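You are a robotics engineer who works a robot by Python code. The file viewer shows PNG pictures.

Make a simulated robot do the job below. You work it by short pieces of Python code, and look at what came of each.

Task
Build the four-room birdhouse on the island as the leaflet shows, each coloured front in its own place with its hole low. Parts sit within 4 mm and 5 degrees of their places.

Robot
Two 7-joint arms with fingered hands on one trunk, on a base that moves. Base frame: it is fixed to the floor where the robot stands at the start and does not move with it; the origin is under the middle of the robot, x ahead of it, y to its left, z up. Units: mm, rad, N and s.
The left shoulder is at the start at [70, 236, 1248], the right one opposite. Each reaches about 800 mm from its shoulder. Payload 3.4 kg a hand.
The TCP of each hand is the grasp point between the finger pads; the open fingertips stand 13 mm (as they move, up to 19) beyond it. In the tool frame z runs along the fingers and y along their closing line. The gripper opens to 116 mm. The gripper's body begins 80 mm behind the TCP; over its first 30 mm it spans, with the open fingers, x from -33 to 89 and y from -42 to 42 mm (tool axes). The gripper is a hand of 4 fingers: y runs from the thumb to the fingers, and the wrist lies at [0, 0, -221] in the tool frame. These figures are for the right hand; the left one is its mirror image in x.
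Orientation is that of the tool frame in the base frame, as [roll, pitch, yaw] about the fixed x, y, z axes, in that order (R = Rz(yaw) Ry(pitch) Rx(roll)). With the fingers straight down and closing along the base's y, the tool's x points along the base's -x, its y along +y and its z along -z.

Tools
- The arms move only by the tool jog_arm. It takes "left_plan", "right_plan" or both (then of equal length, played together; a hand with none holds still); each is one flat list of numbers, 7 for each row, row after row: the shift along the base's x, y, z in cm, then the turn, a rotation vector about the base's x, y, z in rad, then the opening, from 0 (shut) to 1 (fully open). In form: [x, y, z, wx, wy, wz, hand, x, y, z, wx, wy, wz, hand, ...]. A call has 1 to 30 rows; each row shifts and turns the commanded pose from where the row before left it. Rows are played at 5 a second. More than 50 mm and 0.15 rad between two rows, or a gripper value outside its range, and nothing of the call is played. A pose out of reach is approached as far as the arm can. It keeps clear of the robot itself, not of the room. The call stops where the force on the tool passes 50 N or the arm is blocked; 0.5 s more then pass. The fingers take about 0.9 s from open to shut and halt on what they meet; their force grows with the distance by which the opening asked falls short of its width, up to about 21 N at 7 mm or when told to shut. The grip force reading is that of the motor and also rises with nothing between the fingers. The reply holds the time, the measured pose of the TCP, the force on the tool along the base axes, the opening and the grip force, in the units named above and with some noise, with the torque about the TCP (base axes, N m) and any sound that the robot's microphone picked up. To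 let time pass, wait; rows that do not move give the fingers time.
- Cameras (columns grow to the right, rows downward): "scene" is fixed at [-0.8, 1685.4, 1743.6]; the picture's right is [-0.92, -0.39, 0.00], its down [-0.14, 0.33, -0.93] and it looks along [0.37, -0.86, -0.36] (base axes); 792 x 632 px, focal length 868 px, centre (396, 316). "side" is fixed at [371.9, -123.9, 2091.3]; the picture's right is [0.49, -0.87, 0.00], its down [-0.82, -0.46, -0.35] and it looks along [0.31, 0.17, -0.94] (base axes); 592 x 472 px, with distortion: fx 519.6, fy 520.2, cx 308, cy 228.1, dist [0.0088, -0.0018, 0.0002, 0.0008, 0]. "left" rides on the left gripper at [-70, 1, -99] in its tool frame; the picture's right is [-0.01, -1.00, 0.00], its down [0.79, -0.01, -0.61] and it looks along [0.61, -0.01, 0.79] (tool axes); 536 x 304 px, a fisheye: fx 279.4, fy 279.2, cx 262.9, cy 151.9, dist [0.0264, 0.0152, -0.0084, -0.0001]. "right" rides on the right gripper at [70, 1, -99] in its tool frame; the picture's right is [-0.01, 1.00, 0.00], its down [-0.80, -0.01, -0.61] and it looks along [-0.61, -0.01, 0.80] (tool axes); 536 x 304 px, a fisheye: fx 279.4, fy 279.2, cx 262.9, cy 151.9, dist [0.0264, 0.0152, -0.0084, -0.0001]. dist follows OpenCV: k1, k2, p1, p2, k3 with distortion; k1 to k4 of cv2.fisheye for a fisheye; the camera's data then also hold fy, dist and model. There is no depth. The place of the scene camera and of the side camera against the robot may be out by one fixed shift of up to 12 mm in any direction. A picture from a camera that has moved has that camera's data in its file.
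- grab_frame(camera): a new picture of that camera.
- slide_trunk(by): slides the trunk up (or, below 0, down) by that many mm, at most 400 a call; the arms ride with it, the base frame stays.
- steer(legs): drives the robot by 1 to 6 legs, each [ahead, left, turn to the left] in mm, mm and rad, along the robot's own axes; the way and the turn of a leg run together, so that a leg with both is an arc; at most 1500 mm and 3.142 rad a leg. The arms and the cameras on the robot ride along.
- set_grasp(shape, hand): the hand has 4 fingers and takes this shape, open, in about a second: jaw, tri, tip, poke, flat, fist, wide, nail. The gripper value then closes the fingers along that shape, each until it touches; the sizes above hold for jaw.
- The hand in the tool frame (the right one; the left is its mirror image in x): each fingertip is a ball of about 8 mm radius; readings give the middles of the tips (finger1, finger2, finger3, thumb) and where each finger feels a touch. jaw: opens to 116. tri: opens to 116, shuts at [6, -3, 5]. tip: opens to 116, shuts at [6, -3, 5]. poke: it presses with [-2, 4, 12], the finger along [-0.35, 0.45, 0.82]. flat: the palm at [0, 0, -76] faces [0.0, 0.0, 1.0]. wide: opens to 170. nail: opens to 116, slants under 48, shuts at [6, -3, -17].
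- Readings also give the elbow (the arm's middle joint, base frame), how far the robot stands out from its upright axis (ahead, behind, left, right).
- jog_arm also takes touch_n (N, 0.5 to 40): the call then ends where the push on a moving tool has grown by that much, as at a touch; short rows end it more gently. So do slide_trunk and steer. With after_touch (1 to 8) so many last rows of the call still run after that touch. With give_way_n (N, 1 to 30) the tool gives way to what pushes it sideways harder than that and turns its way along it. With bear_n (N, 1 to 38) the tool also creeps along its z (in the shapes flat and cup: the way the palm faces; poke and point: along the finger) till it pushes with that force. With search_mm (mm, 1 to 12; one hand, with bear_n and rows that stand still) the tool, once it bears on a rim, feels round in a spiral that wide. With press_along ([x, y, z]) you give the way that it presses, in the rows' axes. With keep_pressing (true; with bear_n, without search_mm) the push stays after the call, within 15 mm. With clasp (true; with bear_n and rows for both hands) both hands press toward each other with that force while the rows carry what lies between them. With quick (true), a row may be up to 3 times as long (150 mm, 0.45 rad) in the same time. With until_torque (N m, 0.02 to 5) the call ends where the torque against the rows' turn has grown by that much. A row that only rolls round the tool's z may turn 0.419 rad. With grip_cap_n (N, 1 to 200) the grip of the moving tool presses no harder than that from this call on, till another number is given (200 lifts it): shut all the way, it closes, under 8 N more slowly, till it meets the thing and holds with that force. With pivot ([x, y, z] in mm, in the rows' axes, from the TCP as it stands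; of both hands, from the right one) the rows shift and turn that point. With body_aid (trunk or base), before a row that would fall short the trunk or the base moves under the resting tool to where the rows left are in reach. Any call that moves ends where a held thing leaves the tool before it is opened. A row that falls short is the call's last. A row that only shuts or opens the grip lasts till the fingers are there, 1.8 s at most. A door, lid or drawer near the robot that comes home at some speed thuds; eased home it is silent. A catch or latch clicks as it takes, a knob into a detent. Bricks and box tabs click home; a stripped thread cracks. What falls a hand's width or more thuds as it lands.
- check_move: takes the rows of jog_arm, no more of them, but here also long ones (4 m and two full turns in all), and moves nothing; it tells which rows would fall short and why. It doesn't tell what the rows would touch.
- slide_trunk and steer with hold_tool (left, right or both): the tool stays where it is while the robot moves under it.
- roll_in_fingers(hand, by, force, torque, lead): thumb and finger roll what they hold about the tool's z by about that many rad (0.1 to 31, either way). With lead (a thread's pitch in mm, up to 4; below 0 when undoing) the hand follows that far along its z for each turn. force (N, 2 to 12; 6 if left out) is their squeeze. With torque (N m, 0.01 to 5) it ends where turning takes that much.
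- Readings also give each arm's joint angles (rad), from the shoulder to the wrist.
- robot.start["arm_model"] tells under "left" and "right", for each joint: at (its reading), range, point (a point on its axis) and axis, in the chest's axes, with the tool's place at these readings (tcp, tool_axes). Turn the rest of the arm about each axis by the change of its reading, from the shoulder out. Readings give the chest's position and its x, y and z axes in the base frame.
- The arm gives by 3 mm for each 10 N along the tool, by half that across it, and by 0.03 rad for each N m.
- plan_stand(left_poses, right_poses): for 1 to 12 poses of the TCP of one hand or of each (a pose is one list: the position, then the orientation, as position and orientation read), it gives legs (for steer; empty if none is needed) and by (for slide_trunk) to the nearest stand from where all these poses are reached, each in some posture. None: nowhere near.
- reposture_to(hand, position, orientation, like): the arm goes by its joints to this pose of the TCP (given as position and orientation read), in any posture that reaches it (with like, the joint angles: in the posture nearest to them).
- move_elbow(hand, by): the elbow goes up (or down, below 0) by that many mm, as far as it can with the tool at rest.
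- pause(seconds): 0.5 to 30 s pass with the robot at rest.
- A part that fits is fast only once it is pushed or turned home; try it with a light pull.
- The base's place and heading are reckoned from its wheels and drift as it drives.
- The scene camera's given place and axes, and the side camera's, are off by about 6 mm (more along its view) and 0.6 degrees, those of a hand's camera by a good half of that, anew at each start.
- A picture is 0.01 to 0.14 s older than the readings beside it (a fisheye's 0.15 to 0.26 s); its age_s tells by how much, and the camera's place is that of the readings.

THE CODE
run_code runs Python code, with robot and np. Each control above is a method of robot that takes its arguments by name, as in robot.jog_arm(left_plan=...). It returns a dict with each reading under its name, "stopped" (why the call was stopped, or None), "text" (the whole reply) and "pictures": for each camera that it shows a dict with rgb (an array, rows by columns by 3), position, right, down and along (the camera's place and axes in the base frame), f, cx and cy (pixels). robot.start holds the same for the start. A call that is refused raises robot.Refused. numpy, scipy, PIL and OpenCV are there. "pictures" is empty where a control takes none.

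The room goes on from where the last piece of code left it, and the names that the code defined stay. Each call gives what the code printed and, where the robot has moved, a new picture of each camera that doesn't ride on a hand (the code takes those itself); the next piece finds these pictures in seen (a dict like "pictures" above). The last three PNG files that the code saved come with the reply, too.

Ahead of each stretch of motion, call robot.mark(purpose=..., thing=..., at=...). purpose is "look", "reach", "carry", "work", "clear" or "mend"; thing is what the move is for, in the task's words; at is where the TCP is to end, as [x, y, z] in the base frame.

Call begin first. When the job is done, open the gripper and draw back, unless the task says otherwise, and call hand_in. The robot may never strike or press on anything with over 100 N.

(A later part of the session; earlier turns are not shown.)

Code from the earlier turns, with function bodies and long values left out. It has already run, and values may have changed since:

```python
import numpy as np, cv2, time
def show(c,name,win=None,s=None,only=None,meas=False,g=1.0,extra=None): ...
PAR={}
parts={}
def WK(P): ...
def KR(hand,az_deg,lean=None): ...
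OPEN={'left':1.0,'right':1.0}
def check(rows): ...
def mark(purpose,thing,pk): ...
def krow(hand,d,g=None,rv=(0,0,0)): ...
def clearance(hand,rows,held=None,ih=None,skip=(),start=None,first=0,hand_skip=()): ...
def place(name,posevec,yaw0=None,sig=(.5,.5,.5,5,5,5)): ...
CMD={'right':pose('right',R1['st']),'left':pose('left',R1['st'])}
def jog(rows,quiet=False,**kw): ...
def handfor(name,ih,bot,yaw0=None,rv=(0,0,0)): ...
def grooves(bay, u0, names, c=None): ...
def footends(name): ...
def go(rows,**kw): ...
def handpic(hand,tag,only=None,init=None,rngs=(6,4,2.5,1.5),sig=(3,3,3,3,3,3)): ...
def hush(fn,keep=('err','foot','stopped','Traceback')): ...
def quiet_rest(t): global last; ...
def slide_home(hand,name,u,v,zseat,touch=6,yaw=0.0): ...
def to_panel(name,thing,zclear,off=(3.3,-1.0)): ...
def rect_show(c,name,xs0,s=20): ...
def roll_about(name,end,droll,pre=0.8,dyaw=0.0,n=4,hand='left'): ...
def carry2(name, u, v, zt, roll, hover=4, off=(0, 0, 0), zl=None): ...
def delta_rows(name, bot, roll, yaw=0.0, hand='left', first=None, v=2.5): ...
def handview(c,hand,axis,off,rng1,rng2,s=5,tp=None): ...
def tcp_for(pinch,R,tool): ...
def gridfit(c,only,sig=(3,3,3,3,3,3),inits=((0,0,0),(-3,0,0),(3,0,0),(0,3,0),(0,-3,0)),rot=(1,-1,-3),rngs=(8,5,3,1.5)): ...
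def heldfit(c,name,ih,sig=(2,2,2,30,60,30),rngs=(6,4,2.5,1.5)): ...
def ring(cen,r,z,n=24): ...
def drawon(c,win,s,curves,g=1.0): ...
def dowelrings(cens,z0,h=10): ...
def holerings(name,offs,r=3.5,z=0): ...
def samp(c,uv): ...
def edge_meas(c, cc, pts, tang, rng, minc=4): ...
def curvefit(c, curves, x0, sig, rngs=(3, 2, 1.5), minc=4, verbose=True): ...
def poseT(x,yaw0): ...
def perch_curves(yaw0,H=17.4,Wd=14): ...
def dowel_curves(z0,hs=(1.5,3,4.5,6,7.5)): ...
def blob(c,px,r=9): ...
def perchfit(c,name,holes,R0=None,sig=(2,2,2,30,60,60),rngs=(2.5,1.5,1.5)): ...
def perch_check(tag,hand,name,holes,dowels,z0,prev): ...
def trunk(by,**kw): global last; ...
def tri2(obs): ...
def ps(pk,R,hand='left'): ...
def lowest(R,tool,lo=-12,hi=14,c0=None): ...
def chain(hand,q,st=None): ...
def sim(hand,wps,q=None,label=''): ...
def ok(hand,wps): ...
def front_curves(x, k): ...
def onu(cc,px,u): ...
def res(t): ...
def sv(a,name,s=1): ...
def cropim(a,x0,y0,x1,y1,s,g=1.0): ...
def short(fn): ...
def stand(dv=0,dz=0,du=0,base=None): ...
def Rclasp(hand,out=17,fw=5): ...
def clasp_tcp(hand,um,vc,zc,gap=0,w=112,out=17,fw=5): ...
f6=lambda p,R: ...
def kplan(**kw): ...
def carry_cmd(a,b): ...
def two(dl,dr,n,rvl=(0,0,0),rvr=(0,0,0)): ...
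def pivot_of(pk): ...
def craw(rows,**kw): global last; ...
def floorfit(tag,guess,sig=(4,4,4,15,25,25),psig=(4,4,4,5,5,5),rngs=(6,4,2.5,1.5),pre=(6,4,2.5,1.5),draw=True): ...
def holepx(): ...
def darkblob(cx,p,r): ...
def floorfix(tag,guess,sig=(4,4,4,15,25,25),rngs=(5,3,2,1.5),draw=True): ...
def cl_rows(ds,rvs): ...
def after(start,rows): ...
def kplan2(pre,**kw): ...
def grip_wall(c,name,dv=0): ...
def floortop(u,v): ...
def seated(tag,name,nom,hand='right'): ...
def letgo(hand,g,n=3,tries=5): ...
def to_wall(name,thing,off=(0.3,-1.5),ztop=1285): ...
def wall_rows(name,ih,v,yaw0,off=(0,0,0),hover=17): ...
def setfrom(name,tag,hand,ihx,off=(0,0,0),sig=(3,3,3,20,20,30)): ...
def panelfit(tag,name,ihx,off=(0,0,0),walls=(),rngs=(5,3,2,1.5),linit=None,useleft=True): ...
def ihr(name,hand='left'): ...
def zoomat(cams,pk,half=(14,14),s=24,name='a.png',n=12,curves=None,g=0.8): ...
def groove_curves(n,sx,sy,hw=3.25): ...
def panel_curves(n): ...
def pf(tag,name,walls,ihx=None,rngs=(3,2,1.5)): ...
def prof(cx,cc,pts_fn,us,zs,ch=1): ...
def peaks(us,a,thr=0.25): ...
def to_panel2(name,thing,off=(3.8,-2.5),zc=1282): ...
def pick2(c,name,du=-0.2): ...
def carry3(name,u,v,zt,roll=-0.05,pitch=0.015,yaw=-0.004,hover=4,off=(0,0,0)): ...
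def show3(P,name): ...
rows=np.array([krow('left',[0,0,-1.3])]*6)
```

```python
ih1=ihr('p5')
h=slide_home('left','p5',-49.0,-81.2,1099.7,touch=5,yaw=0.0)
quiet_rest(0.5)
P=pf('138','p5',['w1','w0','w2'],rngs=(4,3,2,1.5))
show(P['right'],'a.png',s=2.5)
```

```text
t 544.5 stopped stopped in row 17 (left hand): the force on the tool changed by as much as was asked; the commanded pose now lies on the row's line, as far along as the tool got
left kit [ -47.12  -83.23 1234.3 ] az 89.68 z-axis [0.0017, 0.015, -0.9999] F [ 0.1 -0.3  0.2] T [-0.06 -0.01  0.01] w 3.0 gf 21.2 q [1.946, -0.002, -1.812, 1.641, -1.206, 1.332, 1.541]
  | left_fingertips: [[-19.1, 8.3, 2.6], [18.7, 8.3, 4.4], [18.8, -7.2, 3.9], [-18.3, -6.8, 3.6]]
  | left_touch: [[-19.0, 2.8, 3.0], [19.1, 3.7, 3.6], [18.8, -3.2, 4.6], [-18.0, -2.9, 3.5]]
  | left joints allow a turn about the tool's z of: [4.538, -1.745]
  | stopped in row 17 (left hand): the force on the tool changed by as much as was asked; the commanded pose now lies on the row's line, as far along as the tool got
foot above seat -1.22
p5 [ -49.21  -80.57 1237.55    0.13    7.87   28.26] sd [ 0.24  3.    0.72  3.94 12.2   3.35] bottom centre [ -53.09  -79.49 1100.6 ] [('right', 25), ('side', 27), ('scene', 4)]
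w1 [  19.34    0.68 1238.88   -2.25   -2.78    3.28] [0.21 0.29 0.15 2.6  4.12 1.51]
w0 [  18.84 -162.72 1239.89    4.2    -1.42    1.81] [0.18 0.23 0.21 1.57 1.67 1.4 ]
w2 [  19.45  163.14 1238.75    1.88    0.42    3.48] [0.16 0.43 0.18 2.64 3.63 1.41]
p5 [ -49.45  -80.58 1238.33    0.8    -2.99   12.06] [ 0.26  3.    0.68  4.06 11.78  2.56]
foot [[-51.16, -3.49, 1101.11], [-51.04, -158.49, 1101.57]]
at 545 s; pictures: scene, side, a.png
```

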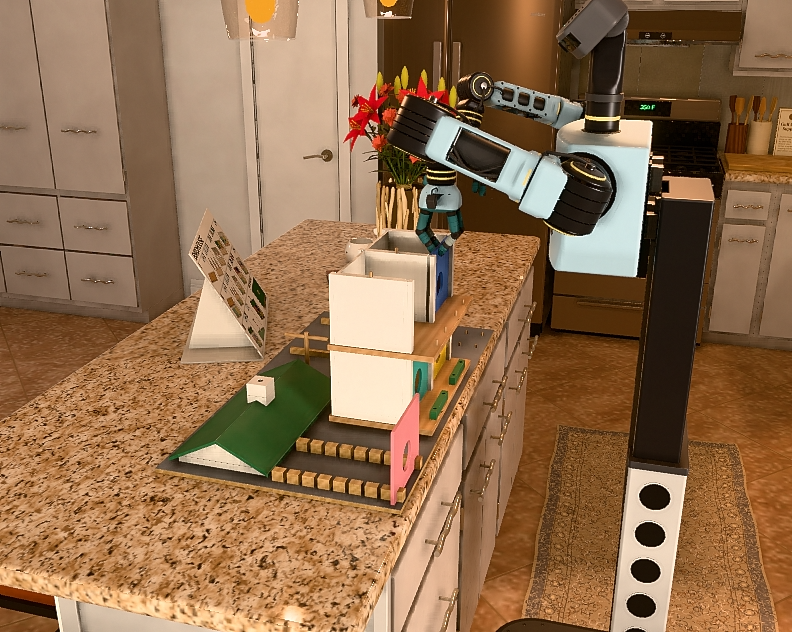

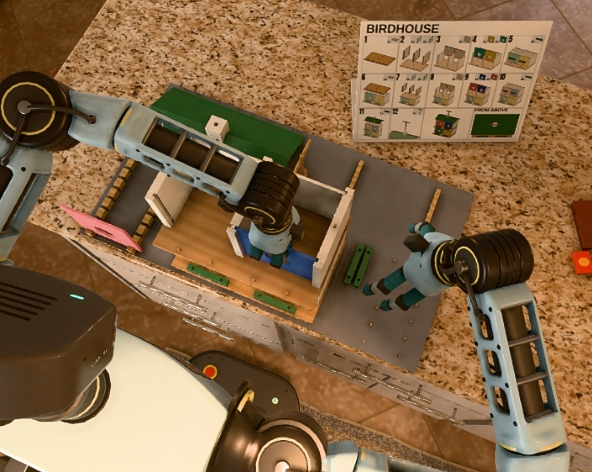

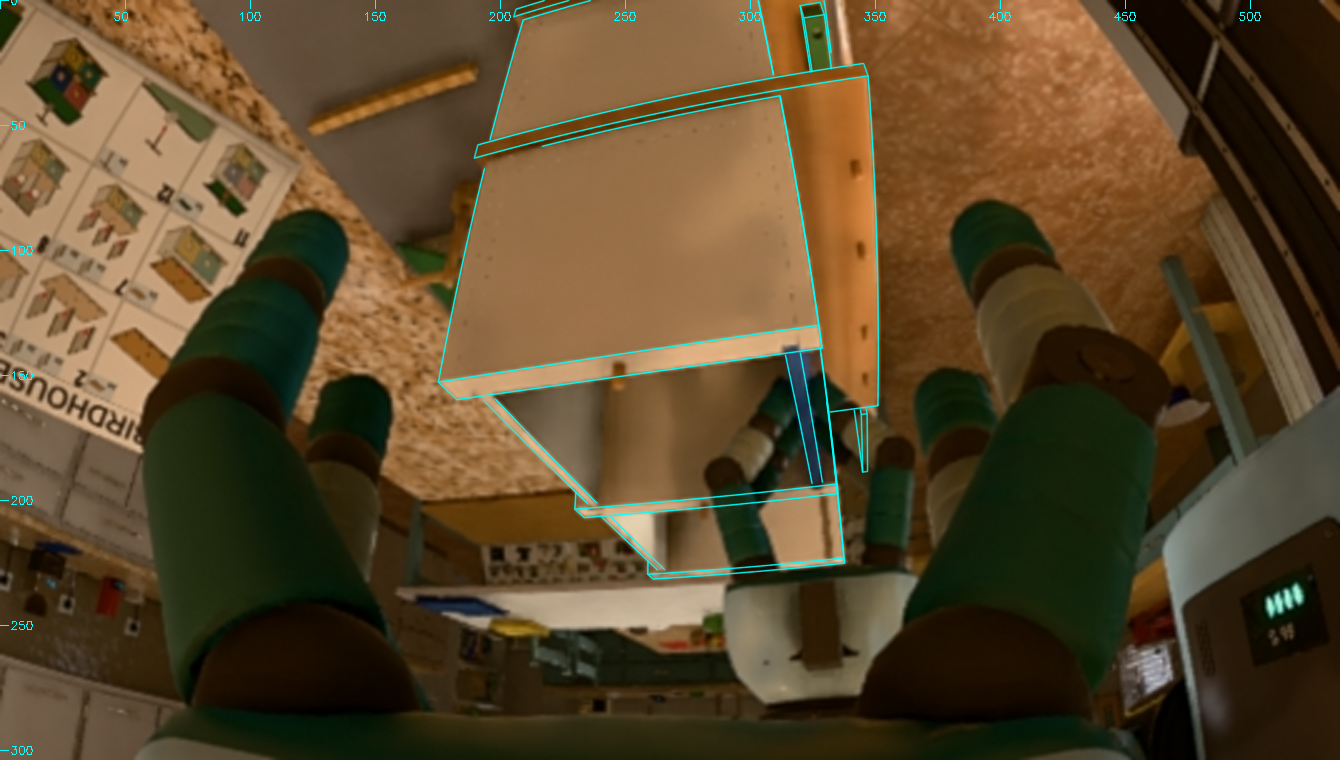

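```python
place('p5',[-49,-81.3,1236.9,0,0,0])
for n in ('w2','w1','w0'): place(n,PAR[parts[n]['pose']].copy())
mark('clear','blue front',[-47,-83,1282])
letgo('left',16,n=2)
a=PAR[parts['p7']['pose']]; tp=np.array([a[0]+2.0,a[1]+0,1081]); p0=WK(CMD['left'][0]); Rv_=KR('left',90)
wps=[([p0[0],p0[1],1282],Rv_),([-35,275,1282],Rv_,8.5/116),([-60,335,1170],Rv_),([tp[0],tp[1],1108],Rv_),(tp,Rv_)]
rows=kplan(left=wps,blend=[18,45,25,12]); print(len(rows['left']),check(rows)[:150],clearance('left',rows['left'],first=1,start=CMD['left']))
sim('left',[w[:2] for w in wps])
mark('reach','pink front',[tp[0],tp[1],1063])
r=go(rows); OPEN['left']=8.5/116; quiet_rest(0.5)
c=handpic('left','139',init=PAR['pic_le129'],rngs=(8,5,3,1.5),sig=(5,5,5,5,5,5)); show(c,'a.png',s=2.5)
```

```text
released None 18.4 [[-19.2, 16.0, 4.2], [18.9, 15.8, 4.4], [18.7, -16.1, 3.7], [-16.9, -17.6, 3.8]]
17 every row is in reach
left fingertips at the last pose, as now bent (base frame): [[493.0, 473.0, 1076.0], [497.0, 435.0, 1076.0], [529.0, 438.0, 1076 [('hand-p7', 5.7, 16), ('hand-p5', 16.5, 1)]
 [-50.0, -80.0, 1282.0] q [2.01, 0.04, -1.73, 1.64, -1.14, 1.41, 1.53] err 0.0 elbow [-90.0, 220.0, 1540.0] wrist [-50.0, -80.0, 1503.0]
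 [-35, 275, 1282] q [2.13, 1.28, -1.91, 2.19, -1.33, 1.64, 0.89] err 0.0 elbow [-248.0, 492.0, 1475.0] wrist [-35.0, 275.0, 1503.0]
 [-60, 335, 1170] q [1.96, 1.55, -2.09, 2.26, -1.65, 1.46, 0.71] err 0.0 elbow [-307.0, 510.0, 1427.0] wrist [-60.0, 335.0, 1391.0]
 [-96.0, 334.0, 1108.0] q [1.84, 1.63, -2.21, 2.33, -1.84, 1.31, 0.75] err 0.0 elbow [-329.0, 512.0, 1414.0] wrist [-96.0, 334.0, 1329.0]
 [-96.0, 334.0, 1081.0] q [1.8, 1.58, -2.27, 2.29, -1.9, 1.22, 0.77] err 0.0 elbow [-317.0, 511.0, 1415.0] wrist [-96.0, 334.0, 1302.0]
t 551.0 stopped None
left kit [ -94.57  331.29 1082.6 ] az 89.62 z-axis [0.0126, 0.0039, -0.9999] F [ 1.   0.1 -0.5] T [ 0.02 -0.   -0.01] w 8.7 gf 0.0 q [1.676, 1.564, -2.145, 2.307, -1.909, 1.223, 0.794]
  | left_fingertips: [[-18.6, 12.9, 5.4], [18.7, 11.7, 4.9], [19.0, -12.8, 5.8], [-17.4, -13.2, 4.4]]
  | left joints allow a turn about the tool's z of: [3.665, -2.094]
res [('le139', 147, 0.22)]
le139 [ 2.07 -0.77 -3.37 -2.66 -0.41  0.85] [1.77 0.78 0.89 0.15 0.7  0.39]
true [ -97.45  331.22 1081.49] az 89.75 [ 0.01   0.006 -1.   ] offset [-2.76  0.02 -1.11]
at 551 s; pictures: scene, side, a.png
```

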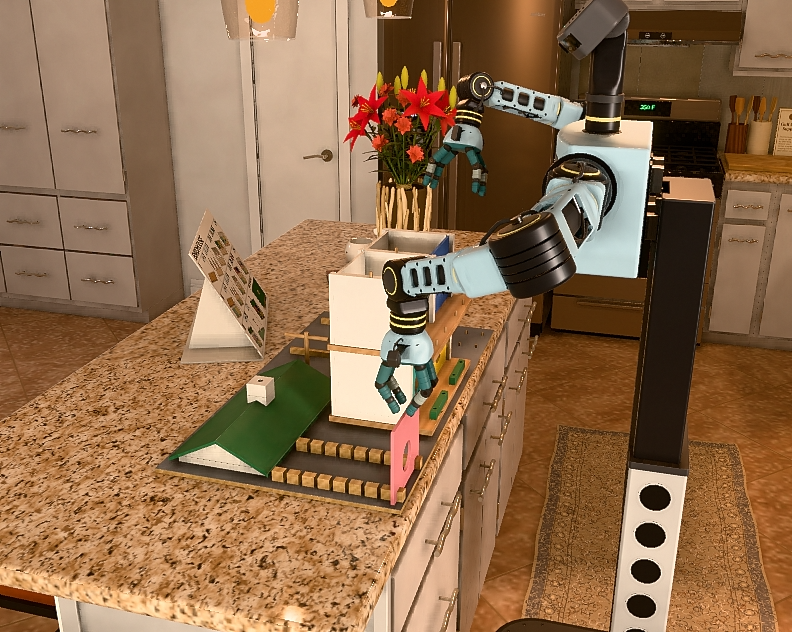

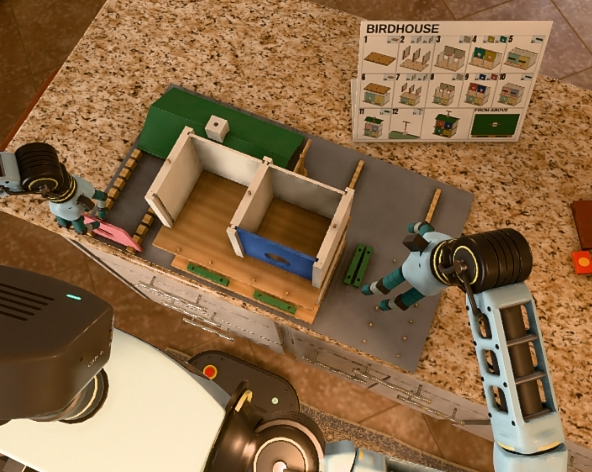

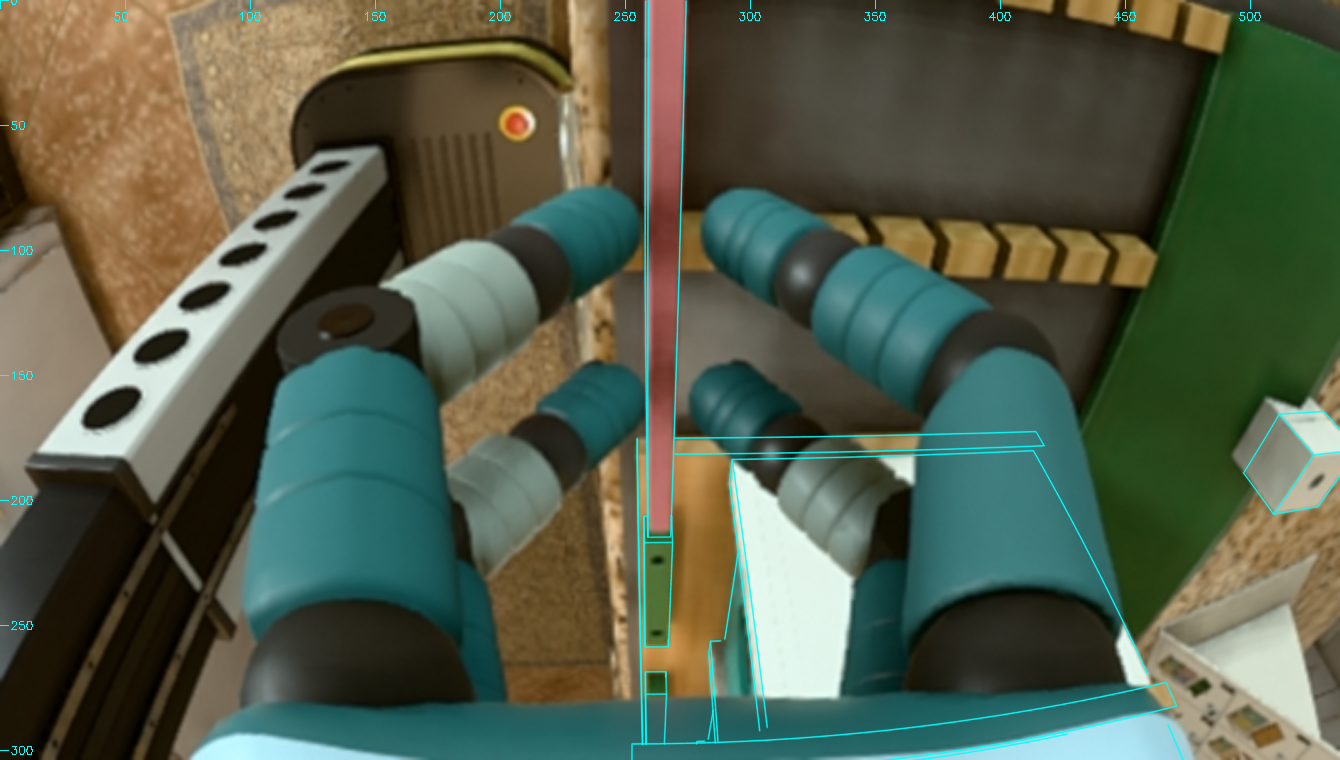

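```python
pick2(c,'p7',du=-0.6)
parts['p7']['edges']=range(12)
ih=(np.diag([-1.,1,-1]),np.array([0,1.0,-0.7]))
def carry4(name,u,v,zt,roll=-0.05,pitch=0.018,yaw=-0.004,hover=4,off=(0,0,0)):
    p0=WK(CMD['left'][0]); R0=CMD['left'][1]
    pg,Rg=handfor(name,ih,[u+off[0],v+off[1],zt+hover+abs(roll)*77.5+off[2]],rv=(roll,pitch,yaw)); pk=WK(pg); zl=zt+137+25
    wps=[([p0[0],p0[1],1115],R0),([-40,p0[1],1220],R0),([-35,p0[1]-10,zl],R0),([pk[0],pk[1],zl],Rg),(pk,Rg)]
    rows=kplan(left=wps,v=40,blend=[15,30,35,12])
    print(pk.round(1),len(rows['left']),clearance('left',rows['left'],name,ih,first=1,start=CMD['left'])); print(check(rows).split('\n')[0])
    return rows
rows=carry4('p7',-47.6,76.3,1238.8,off=(-4,1,-1))
mark('carry','pink front',[-49,81.5,1236])
r=go(rows); quiet_rest(0.5)
P=hush(lambda:panelfit('140','p7',ih,off=(-1,2.0,1),walls=['w2','w1'],rngs=(6,4,3,2,1.5),useleft=False),keep=('foot','w1 [','w2 [','p7 [','guess','res'))
print(grooves(81.5,-48,['w2','w1']).round(2))
show3(P,'p7')
```

```text
d [ -0.69   3.01 -18.3 ] [-0.006  0.01   0.004]
t 553.1 stopped None
left kit [ -94.81  332.73 1062.1 ] az 89.96 z-axis [0.0016, -0.008, -1.0] F [ 0.1  0.9 -0.5] T [ 0.    0.   -0.04] w 8.7 gf 0.0 q [1.634, 1.534, -2.164, 2.255, -1.922, 1.159, 0.791]
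  | left_fingertips: [[-18.6, 12.9, 5.4], [18.7, 11.7, 4.9], [19.0, -12.8, 5.8], [-17.4, -13.2, 4.4]]
  | left joints allow a turn about the tool's z of: [3.665, -2.094]
t 554.3 stopped None
left kit [ -94.81  332.73 1061.9 ] az 89.96 z-axis [0.0016, -0.008, -1.0] F [0.  0.3 0.5] T [-0.02 -0.02 -0.01] w 2.2 gf 20.6 q [1.634, 1.534, -2.166, 2.255, -1.922, 1.157, 0.792]
  | left_fingertips: [[-19.1, 8.5, 4.9], [18.5, 7.9, 4.1], [18.7, -8.3, 3.6], [-17.3, -8.3, 3.7]]
  | left_touch: [[-19.2, 2.8, 4.8], [19.5, 3.0, 4.2], [18.9, -3.0, 4.1], [-17.7, -2.8, 3.5]]
  | left joints allow a turn about the tool's z of: [3.665, -2.094]
[ -48.1   84.1 1381.8] 17 [('held-w2', 2.8, 16), ('held-w1', 10.0, 16), ('held-p5', 13.1, 16)]
every row is in reach
t 558.3 stopped None
left kit [ -46.39   81.4  1381.9 ] az 89.68 z-axis [-0.0058, -0.044, -0.999] F [-0.2 -0.2 -1.2] T [ 0.04  0.02 -0.04] w 2.1 gf 20.5 q [2.154, 0.628, -1.616, 1.943, -1.009, 1.632, 1.323]
  | left_fingertips: [[-18.7, 7.9, 4.4], [18.5, 7.9, 4.1], [18.7, -8.3, 3.6], [-17.3, -8.3, 3.7]]
  | left_touch: [[-19.5, 2.8, 3.8], [18.4, 2.9, 3.4], [18.5, -2.9, 4.2], [-17.9, -3.6, 3.8]]
  | left joints allow a turn about the tool's z of: [4.363, -2.269]
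guess [ -46.72   83.04 1384.2    -6.8   -46.98    5.75]
res [('ri140', 440, 0.18)]
res [('si140', 517, 0.2)]
res [('sc140', 594, 0.35)]
res [('ri140', 462, 0.19), ('si140', 591, 0.19), ('sc140', 674, 0.33)]
p7 [ -46.76   82.03 1384.72   -7.7   -38.9    -9.46] sd [0.21 0.44 0.35 1.61 4.69 1.78] bottom centre [ -45.46   76.71 1247.83] [('right', 22), ('side', 74), ('scene', 80)]
res [('ri140', 461, 0.19), ('si140', 592, 0.17), ('sc140', 674, 0.34)]
w2 [  19.59  163.21 1238.74    1.93    0.13    3.62] [0.16 0.32 0.17 2.63 2.73 1.43]
w1 [  19.37    0.33 1238.96   -4.06   -1.18    3.77] [0.18 0.2  0.15 2.18 4.17 1.7 ]
p7 [ -46.7    81.92 1384.73   -7.84  -38.73   -9.36] [0.22 0.45 0.35 1.61 4.7  1.79]
foot [[-44.79, 154.06, 1244.85], [-46.04, -0.82, 1250.84]]
[[ -48.4   157.58 1238.99]
 [ -48.61    6.11 1239.21]]
at 559 s; pictures: scene, side, a.png, b.png, c.png
```

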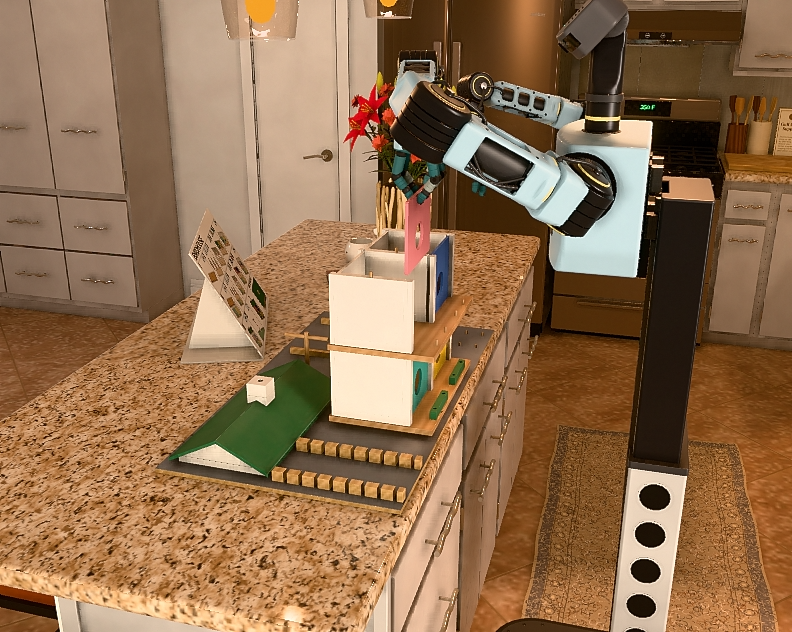

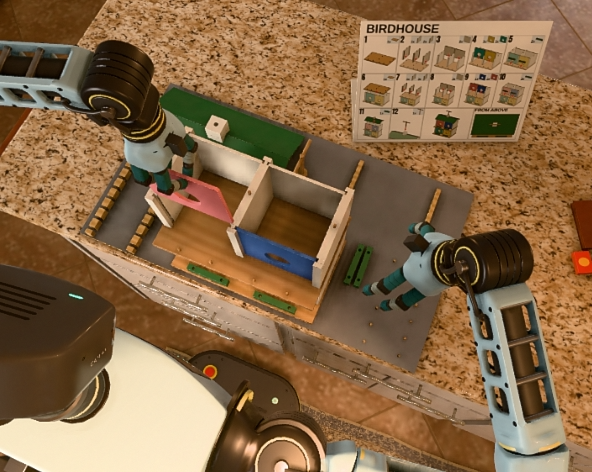

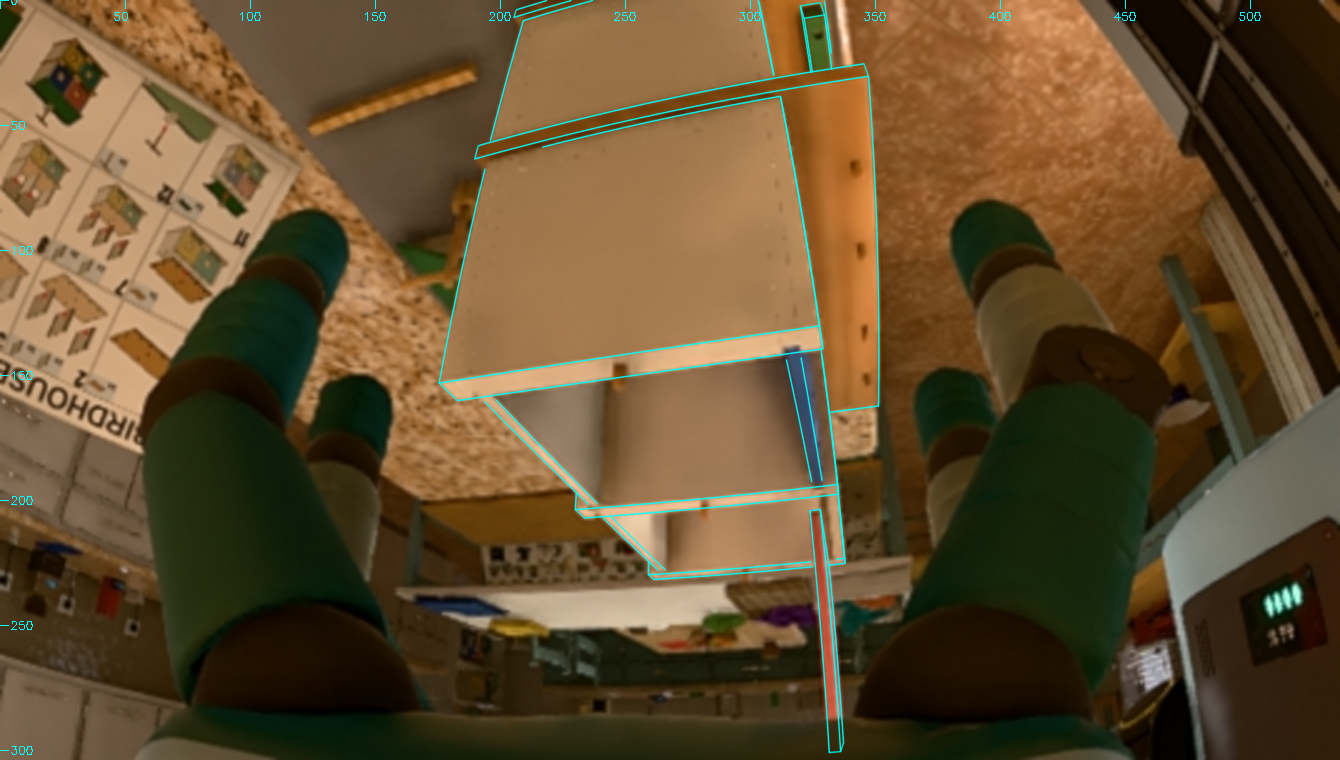

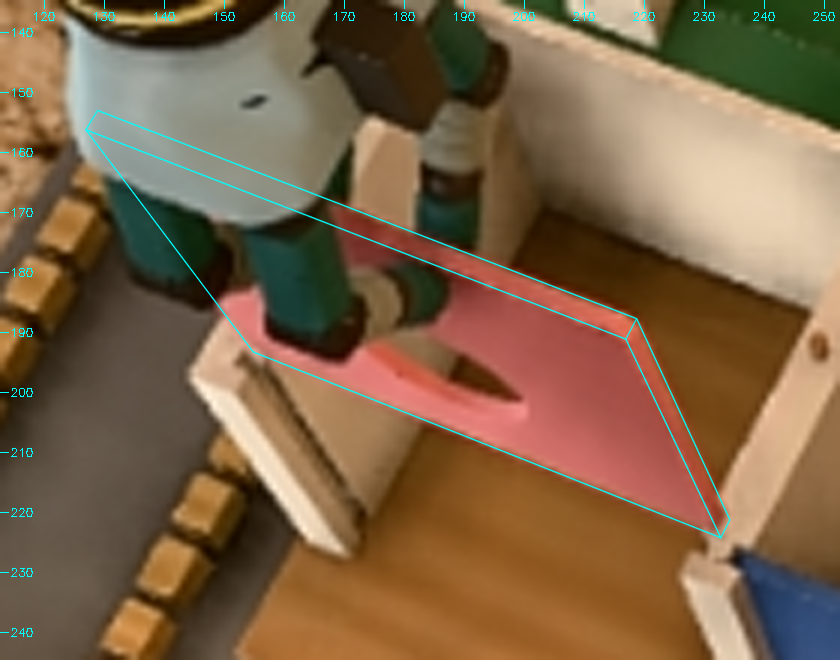

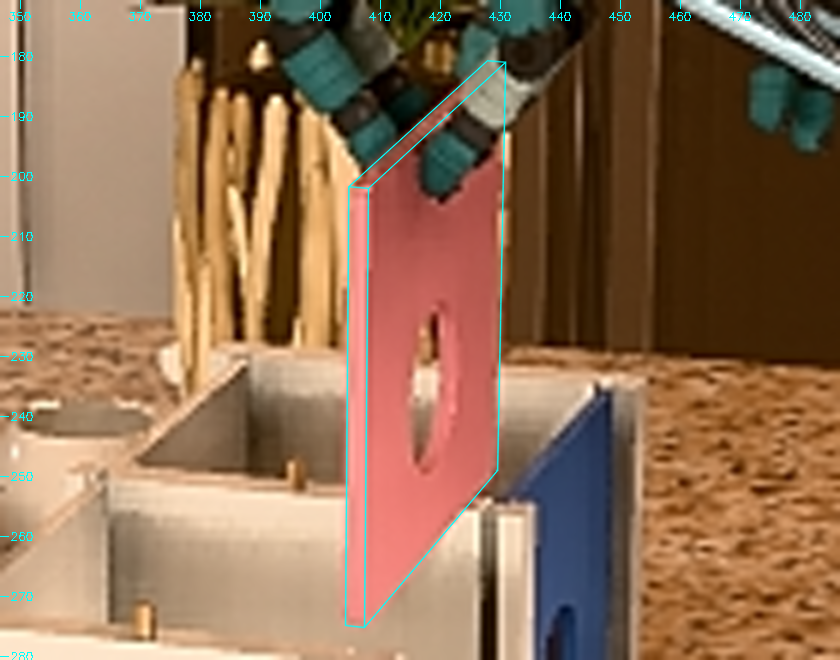

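```python
ih1=ihr('p7')
rows=np.array([krow('left',[-0.6,0.4,-1.2],rv=[-0.004,0.0,0.002])]*3+[krow('left',[0,0,-1.6])]*4)
r=jog({'left':rows},touch_n=2.5); quiet_rest(0.5)
P=pf('141','p7',['w2','w1'])
```

```text
t 561.3 stopped None
left kit [ -46.11   82.07 1371.3 ] az 90.02 z-axis [-0.0086, -0.06, -0.9982] F [ 0.2 -0.2 -0.3] T [ 0.02 -0.01  0.  ] w 2.1 gf 21.1 q [2.133, 0.654, -1.625, 1.976, -1.025, 1.602, 1.333]
  | left_fingertips: [[-18.7, 7.9, 4.4], [18.5, 7.9, 4.1], [18.7, -8.3, 3.6], [-17.3, -8.3, 3.7]]
  | left_touch: [[-18.7, 3.5, 4.5], [18.5, 2.4, 4.3], [18.3, -3.2, 3.0], [-17.7, -2.2, 4.3]]
  | left joints allow a turn about the tool's z of: [4.363, -2.269]
p7 [ -47.96   84.08 1373.88    0.21  -51.28   -6.31] sd [0.21 0.45 0.37 1.55 4.83 1.8 ] bottom centre [ -47.09   77.06 1237.07] [('right', 23), ('side', 75), ('scene', 80)]
w2 [  19.64  164.   1238.81    1.18   -5.12    3.85] [0.17 0.32 0.17 2.65 2.82 1.43]
w1 [  19.4     0.25 1238.99   -4.73   -0.91    4.14] [0.17 0.2  0.15 2.16 4.02 1.49]
p7 [ -47.93   84.13 1373.85    0.17  -50.96   -6.26] [0.22 0.46 0.38 1.56 4.85 1.8 ]
foot [[-47.07, 154.55, 1233.08], [-47.07, -0.25, 1240.98]]
at 562 s; pictures: scene, side
```

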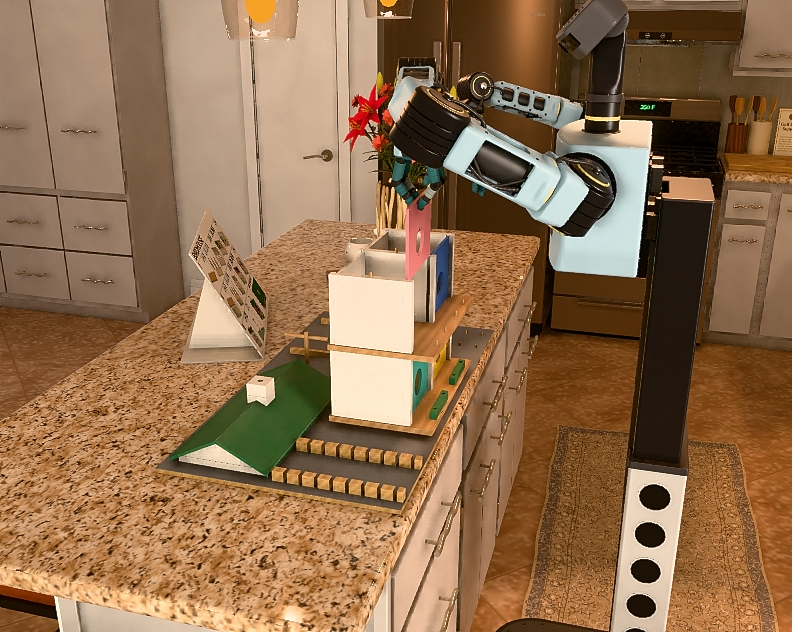

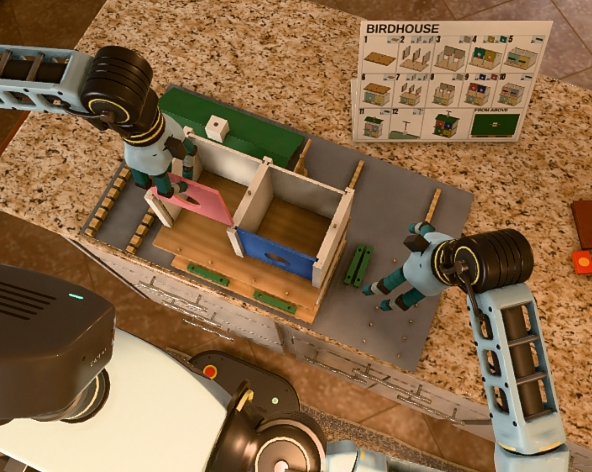

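```python
ih1=ihr('p7')
mark('work','pink front',[-48,84,1371])
rows=np.array([krow('left',[-0.2,0.7,0.1])]*2+[krow('left',[-0.28,0.05,0.0])]*6)
r=jog({'left':rows},touch_n=3); quiet_rest(0.5)
P=pf('142','p7',['w2','w1'])
```

```text
t 563.6 stopped None
left kit [ -49.41   85.68 1371.6 ] az 90.02 z-axis [-0.0086, -0.059, -0.9982] F [ 0.2 -0.9 -0.3] T [-0.01  0.   -0.01] w 2.3 gf 20.8 q [2.136, 0.661, -1.621, 1.988, -1.021, 1.604, 1.337]
  | left_fingertips: [[-18.7, 7.9, 4.4], [18.5, 7.9, 4.1], [18.7, -8.3, 3.6], [-17.3, -8.3, 3.7]]
  | left_touch: [[-20.0, 2.6, 3.5], [19.2, 2.3, 4.3], [18.2, -2.4, 3.8], [-18.7, -2.9, 3.6]]
  | left joints allow a turn about the tool's z of: [4.363, -2.269]
p7 [ -50.67   85.83 1374.19    0.65  -43.7   -11.4 ] sd [0.21 0.44 0.37 1.58 4.9  1.83] bottom centre [ -49.11   79.85 1237.33] [('right', 24), ('side', 72), ('scene', 81)]
w2 [  19.62  163.34 1238.77    3.05   -2.62    3.76] [0.16 0.29 0.17 2.26 2.71 1.41]
w1 [  19.4     0.28 1238.95   -5.23   -1.68    4.49] [0.16 0.2  0.15 2.16 4.01 1.48]
p7 [ -50.69   85.73 1374.21    0.79  -44.4   -11.33] [0.22 0.46 0.38 1.58 4.9  1.84]
foot [[-49.18, 157.08, 1233.91], [-49.09, 2.23, 1240.79]]
at 564 s; pictures: scene, side
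```

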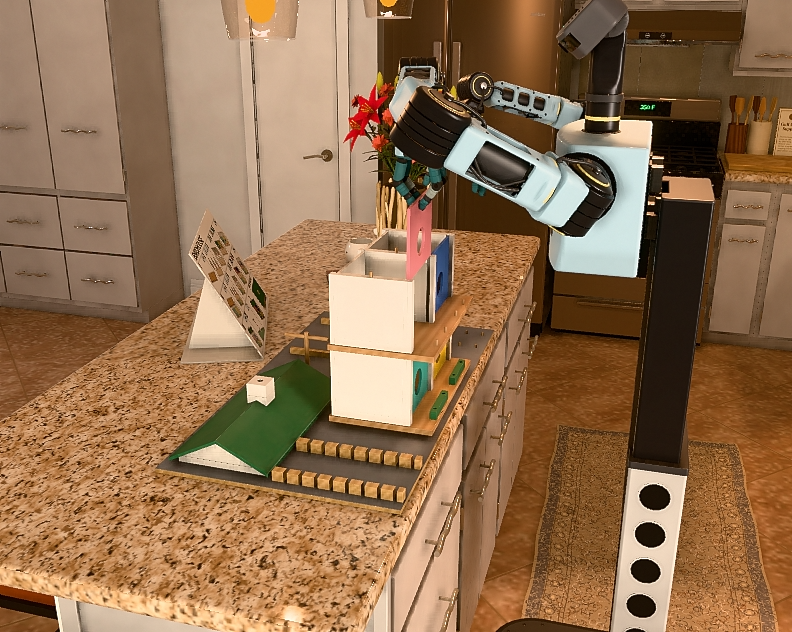

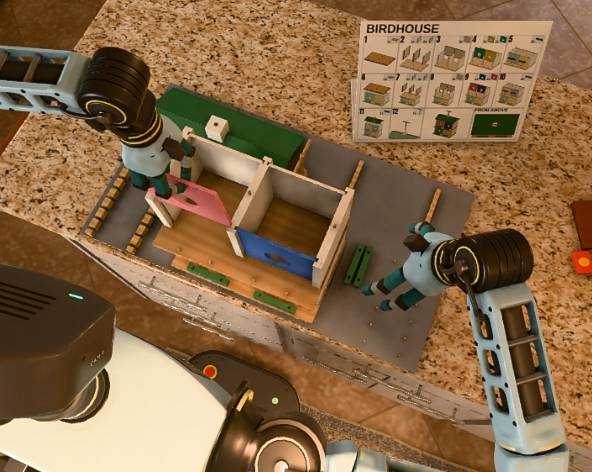

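```python
ih1=ihr('p7')
mark('carry','pink front',[-49,81.5,1236])
rows=np.array([krow('left',[0.4,1.5,0.0])]*2)
r=jog({'left':rows},touch_n=3); quiet_rest(0.5)
P=pf('143','p7',['w2','w1'])
```

```text
t 565.0 stopped None
left kit [ -49.64   87.12 1371.2 ] az 89.96 z-axis [-0.0086, -0.059, -0.9982] F [-0.1  0.1 -1.4] T [-0.01  0.03  0.  ] w 2.3 gf 20.9 q [2.135, 0.672, -1.621, 1.99, -1.025, 1.607, 1.33]
  | left_fingertips: [[-18.7, 7.9, 4.4], [18.5, 7.9, 4.1], [18.7, -8.3, 3.6], [-17.3, -8.3, 3.7]]
  | left_touch: [[-19.2, 3.0, 3.5], [19.6, 2.4, 3.9], [19.1, -2.8, 4.1], [-17.7, -3.1, 3.3]]
  | left joints allow a turn about the tool's z of: [4.363, -2.269]
p7 [ -49.55   88.79 1374.13    0.25  -44.66   -5.05] sd [0.21 0.45 0.39 1.64 5.09 1.87] bottom centre [ -48.86   82.67 1237.27] [('right', 23), ('side', 76), ('scene', 78)]
w2 [  19.58  164.21 1238.85    4.19   -7.62    3.95] [0.16 0.26 0.16 2.09 2.64 1.38]
w1 [  19.39    0.26 1238.98   -5.55   -1.76    4.82] [0.17 0.2  0.15 2.16 4.01 1.48]
p7 [ -49.55   88.89 1374.09    0.25  -44.15   -5.  ] [0.22 0.47 0.39 1.65 5.1  1.87]
foot [[-48.88, 160.26, 1233.81], [-48.86, 5.42, 1240.65]]
at 566 s; pictures: scene, side
```

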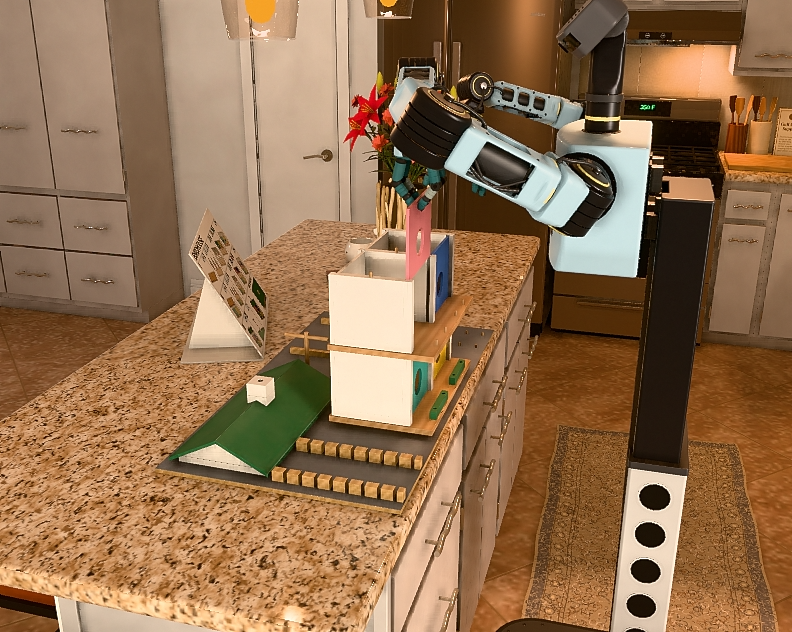

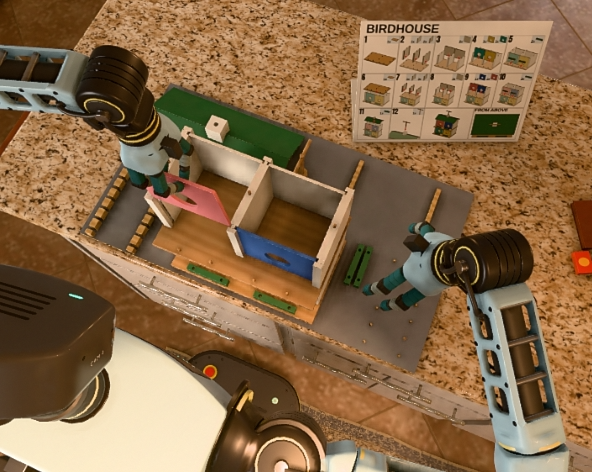

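```python
ih1=ihr('p7')
rows=np.array([krow('left',[0,0,-1.3])]*6)
r=jog({'left':rows},touch_n=2.5); quiet_rest(0.5)
P=pf('144','p7',['w2','w1'])
```

```text
t 567.4 stopped None
left kit [ -49.25   86.16 1363.1 ] az 89.96 z-axis [-0.0086, -0.059, -0.9982] F [ 0.5 -0.2 -0.3] T [-0.   -0.02 -0.01] w 2.3 gf 20.7 q [2.122, 0.674, -1.63, 2.005, -1.04, 1.592, 1.335]
  | left_fingertips: [[-18.7, 7.9, 4.4], [18.5, 7.9, 4.1], [19.5, -6.6, 4.1], [-17.3, -8.3, 3.7]]
  | left_touch: [[-18.8, 2.7, 3.2], [18.5, 3.3, 3.2], [18.9, -3.1, 4.0], [-17.8, -2.8, 3.7]]
  | left joints allow a turn about the tool's z of: [4.363, -2.269]
p7 [ -49.61   88.36 1366.57   -3.48  -51.05   -7.54] sd [0.2  0.45 0.36 1.67 5.05 1.8 ] bottom centre [ -48.57   81.37 1229.75] [('right', 25), ('side', 72), ('scene', 75)]
w2 [  19.56  163.92 1238.84    5.16   -5.38    3.66] [0.16 0.28 0.17 2.23 2.71 1.39]
w1 [  19.39    0.29 1239.02   -5.35   -1.89    4.9 ] [0.17 0.2  0.15 2.16 4.02 1.48]
p7 [ -49.62   88.32 1366.58   -3.52  -51.19   -7.59] [0.21 0.46 0.36 1.68 5.05 1.81]
foot [[-48.29, 158.71, 1225.8], [-48.86, 3.91, 1233.73]]
at 568 s; pictures: scene, side
```

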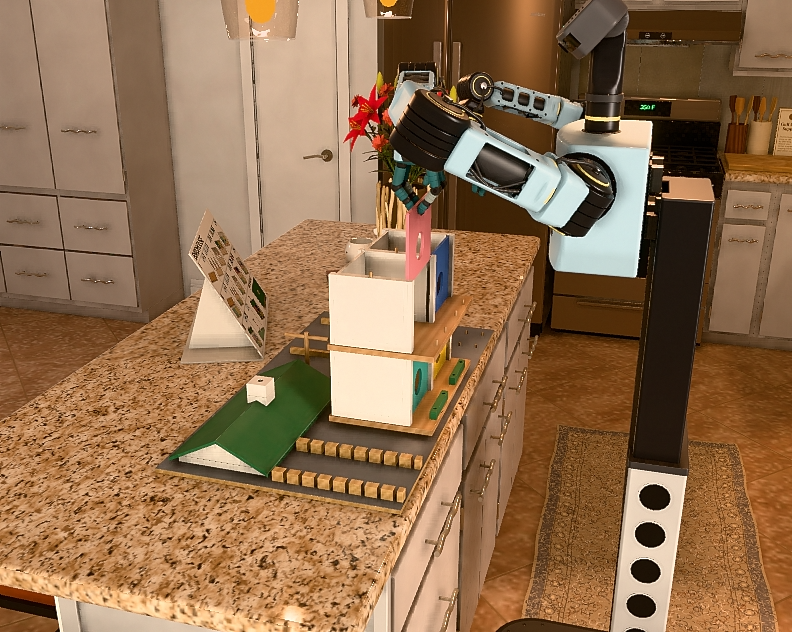

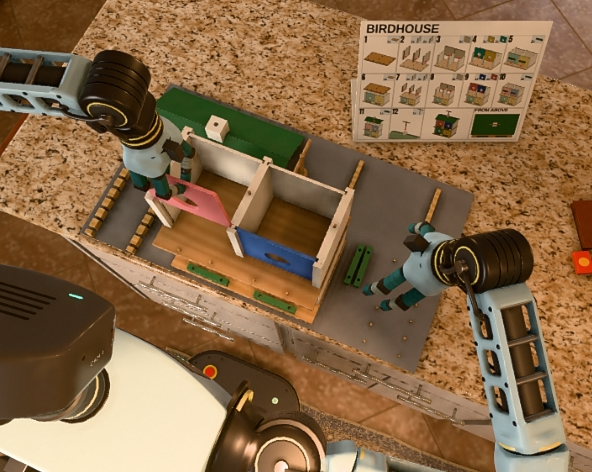

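```python
ih1=ihr('p7')
h=slide_home('left','p7',-48.6,81.7,1099.1,touch=5,yaw=0.0)
quiet_rest(0.5)
P=pf('145','p7',['w2','w1'],rngs=(4,3,2,1.5))
show(P['scene'],'a.png',win=(310,200,490,440),s=4.5)
for fn in (perchfit,perch_check,lowest,tcp_for,blob,dowel_curves,curvefit): short(fn)
print(PAR['d_perch'],parts['c3'],parts['c4'])
```

```text
stopped in row 17 (left hand): the force on the tool changed by as much as was asked; the commanded pose now lies on the row's line, as far along as the tool got
left kit [ -47.33   81.11 1231.8 ] az 89.96 z-axis [-0.0166, -0.011, -0.9998] F [0.8 0.2 2.3] T [ 0.01 -0.    0.  ] w 2.8 gf 20.5 q [1.937, 0.618, -1.838, 2.112, -1.323, 1.37, 1.426]
  | left_fingertips: [[-18.9, 6.9, 3.9], [18.5, 7.9, 4.1], [18.8, -8.4, 4.1], [-17.3, -8.3, 3.7]]
  | left_touch: [[-19.1, 2.3, 4.2], [19.6, 2.8, 4.5], [18.4, -2.8, 3.8], [-18.3, -3.1, 4.6]]
  | left joints allow a turn about the tool's z of: [4.363, -2.094]
  | stopped in row 17 (left hand): the force on the tool changed by as much as was asked; the commanded pose now lies on the row's line, as far along as the tool got
foot above seat -0.91
p7 [ -51.45   86.12 1241.34   27.69    2.91   72.09] sd [0.25 1.   0.56 2.48 7.   2.68] bottom centre [ -61.32   86.52 1104.69] [('right', 18), ('side', 25), ('scene', 36)]
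w2 [  19.57  163.58 1238.72    3.74   -2.63    3.13] [0.24 0.63 0.23 2.82 4.89 1.74]
w1 [  19.51    0.47 1239.01   -5.12   -2.85    5.13] [0.18 0.2  0.15 2.14 4.04 1.5 ]
p7 [ -51.48   86.12 1241.27   27.1     2.21   71.3 ] [0.26 1.01 0.55 2.5  6.99 2.66]
foot [[-63.33, 163.9, 1104.94], [-59.15, 8.95, 1104.3]]
perchfit (c, name, holes, R0=None, sig=(2, 2, 2, 30, 60, 60), rngs=(2.5, 1.5, 1.5)) parts name [] .get + NULL|self 'yaw0' () copy: to_bool: pop_jump_if_true:to L1 ; 0 =>y0 corr_cam + NULL c PAR () =>cc np .array + NULL|self holes get_iter: load_fast_and_clear:h swap: build_list: swap: get_iter: for_iter:to L3 =>h blob + NULL load_fast_load_fast:c, h () list_append: jump_backward:to L2 end_for: ; swap: =>h () =>hs c 'name' [] =>hand truepose + NULL load_fast_load_fast:c, hand () unpack_sequence: store_fast_store_fast:p, R R ih 0 [] @ store_fast_load_fast:Rw, R ih 1 [] @ p + =>tw Rot .from_matrix + NULL|self kitT + NULL PAR () 0 [] .T Rw @ Rot .from_euler + NULL|self 'z' y0 unary_negative: () .as_matrix + NULL|self () @ () .as_rotvec + NULL|self () 1000.0 * =>rv np .r_ WK + NULL tw () rv 2 [] rv 0 [] rv 1 [] build_tuple: [] =>x0 cc hs x0 y0 build_tuple: <code> make_function: set_function_attribute:closure =>res least_squares + NULL res x0 () .x =>x1 print + NULL 'holes' hs .round + NULL|self 1 () .tolist + NULL|self () 'start' x1 .round + NULL|self 1 () () ; curvefit + NULL c perch_curves + NULL y0 () load_fast_load_fast:x1, sig rngs () =>x name '_' + c 'id' [] + =>key setp + NULL key load_fast_load_fast:x, sig () ; dict + NULL parts name [] key ('pose',) call_kw: parts name []= parts name [] c 'parts' [] name []= partT + NULL parts name [] PAR () unpack_sequence: =>R_ =>t_ np .array + NULL|self (35, -35) get_iter: load_fast_and_clear:s swap: build_list: swap: get_iter: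 for_iter:to L5 =>s WK + NULL R_ s 0 -17.4 build_list: @ t_ + () list_append: jump_backward:to L4 end_for: ; swap: =>s () =>hb hb np .argsort + NULL|self hb None None build_slice: 1 build_tuple: [] unary_negative: () [] =>hb print + NULL 'holes below' hb .round + NULL|self 2 () .tolist + NULL|self () () ; inhand + NULL load_fast_load_fast:c, hand name () =>o print + NULL 'in hand' o 0 [] .round + NULL|self 3 () .tolist + NULL|self () o 1 [] .round + NULL|self 2 () () ; o hb build_tuple: ret swap: ; swap: =>h reraise: swap: ; swap: =>s reraise:

perch_check (tag, hand, name, holes, dowels, z0, prev) snap + NULL hand () =>c prep + NULL c hand None 2 binary_slice: tag + parts () ; hush + NULL c name prev build_tuple: <code> make_function: set_function_attribute:closure ('res',) ('keep',) call_kw: ; perchfit + NULL c name holes () unpack_sequence: store_fast_store_fast:o, hb np .array + NULL|self dowels get_iter: load_fast_and_clear:d swap: build_list: swap: get_iter: for_iter:to L2 =>d curvefit + NULL c dowel_curves + NULL z0 (1, 2, 3, 4) ('hs',) call_kw: d (1.5, 1.5) (2.5, 1.5) 3 False ('rngs', 'minc', 'verbose') call_kw: list_append: jump_backward:to L1 end_for: ; swap: =>d () =>dw print + NULL 'dowels' dw .round + NULL|self 2 () .tolist + NULL|self () 'error' load_fast_load_fast:dw, hb None None build_slice: None 2 build_slice: build_tuple: [] - .round + NULL|self 2 () .tolist + NULL|self () 'height' hb None None build_slice: 2 build_tuple: [] z0 - .round + NULL|self 1 () () ; Image .fromarray + NULL|self drawon + NULL c (150, 110, 390, 200) 6 dowelrings + NULL load_fast_load_fast:dw, z0 12 () holerings + NULL name (35, 0) (-35, 0) build_list: () + holerings + NULL name (35, 0) (-35, 0) build_list: -17.4 ('z',) call_kw: + 0.7 () () .save + NULL|self 'a.png' () ; c load_fast_load_fast:hb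, dw build_tuple: ret swap: ; swap: =>d reraise:

lowest (R, tool, lo=-12, hi=14, c0=None) c0 pop_jump_if_not_none:to L1 cen jump_forward:to L2 c0 =>c0 range + NULL 6 () get_iter: for_iter:to L5 =>i load_fast_load_fast:lo, hi + 2 / =>m ps + NULL tcp_for + NULL c0 0 0 m build_list: + load_fast_load_fast:R, tool () R () =>o o to_bool: pop_jump_if_false:to L4 o 0 [] build_list: compare_op:bool(==) pop_jump_if_false:to L4 m =>hi jump_backward:to L3 m =>lo jump_backward:to L3 end_for: ; round + NULL c0 2 [] hi + 1 () ret

tcp_for (pinch, R, tool) WK + NULL KW + NULL pinch () R np .array + NULL|self tool float () @ - () ret

blob (c, px, r=9) range + NULL 3 () get_iter: for_iter:to L2 =>it int + NULL round + NULL px 0 [] () () int + NULL round + NULL px 1 [] () () store_fast_store_fast:y0, x0 c 'rgb' [] load_fast_load_fast:y0, r - 3 + load_fast_load_fast:y0, r + 2 - build_slice: load_fast_load_fast:x0, r - load_fast_load_fast:x0, r + 1 + build_slice: 1 build_tuple: [] .astype + NULL|self float () =>w np .median + NULL|self np .r_ w None None build_slice: 0 build_tuple: [] w None None build_slice: -1 build_tuple: [] build_tuple: [] () =>bg np .clip + NULL|self 0.5 load_fast_load_fast:bg, w .min + NULL|self () + * w - 0 None () 0 compare_op:> =>m np .nonzero + NULL|self m () unpack_sequence: store_fast_store_fast:yy, xx load_fast_load_fast:x0, r - xx .mean + NULL|self () + load_fast_load_fast:y0, r - 3 + yy .mean + NULL|self () + build_tuple: =>px jump_backward:to L1 end_for: ; np .array + NULL|self px () ret

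dowel_curves (z0, hs=(1.5, 3, 4.5, 6, 7.5)) hs z0 build_tuple: <code> make_function: set_function_attribute:closure =>f f ret

curvefit (c, curves, x0, sig, rngs=(3, 2, 1.5), minc=4, verbose=True) isinstance + NULL c list () to_bool: pop_jump_if_false:to L1 c jump_forward:to L2 c build_list: =>cs np .array + NULL|self x0 float () store_fast_load_fast:x, x .copy + NULL|self () =>x0 np .array + NULL|self sig float () =>sig cs get_iter: load_fast_and_clear:k swap: build_list: swap: get_iter: for_iter:to L4 =>k corr_cam + NULL k PAR () list_append: jump_backward:to L3 end_for: ; swap: =>k =>ccs rngs get_iter: for_iter:to L8 =>rng zip + NULL cs ccs () get_iter: load_fast_and_clear:k load_fast_and_clear:cc swap: build_list: swap: get_iter: for_iter:to L7 unpack_sequence: store_fast_store_fast:k, cc edge_meas + NULL load_fast_load_fast:k, cc build_list: curves load_fast_load_fast:x, k () list_extend: rng list_append: minc list_append: call_intrinsic_1:INTRINSIC_LIST_TO_TUPLE call_function_ex: list_append: jump_backward:to L6 end_for: ; swap: =>cc =>k =>ms ccs cs curves ms sig x0 build_tuple: <code> make_function: set_function_attribute:closure =>res least_squares + NULL load_fast_load_fast:res, x 'soft_l1' sig ('loss', 'x_scale') call_kw: store_fast_load_fast:so, so .x =>x jump_backward:to L5 end_for: ; np .sqrt + NULL|self np .diag + NULL|self np .linalg .inv + NULL|self load_fast_check:so .jac .T so .jac @ () () () =>sd sum + NULL <code> make_function: ms get_iter: () () =>n verbose to_bool: pop_jump_if_false:to L9 print + NULL 'fit' x .round + NULL|self 2 () 'sd' sd .round + NULL|self 2 () 'n' n 'rms px %.2f' np .sqrt + NULL|self np .mean + NULL|self so .fun None n binary_slice: 2 ** () () 0.3 * % () ; x ret swap: ; swap: =>k reraise: swap: ; swap: =>cc =>k reraise:

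[100.     14.     17.369] {'pose': 'c3', 'dim': 'd_perch'} {'pose': 'c4', 'dim': 'd_perch'}
at 575 s; pictures: scene, side, a.png
```

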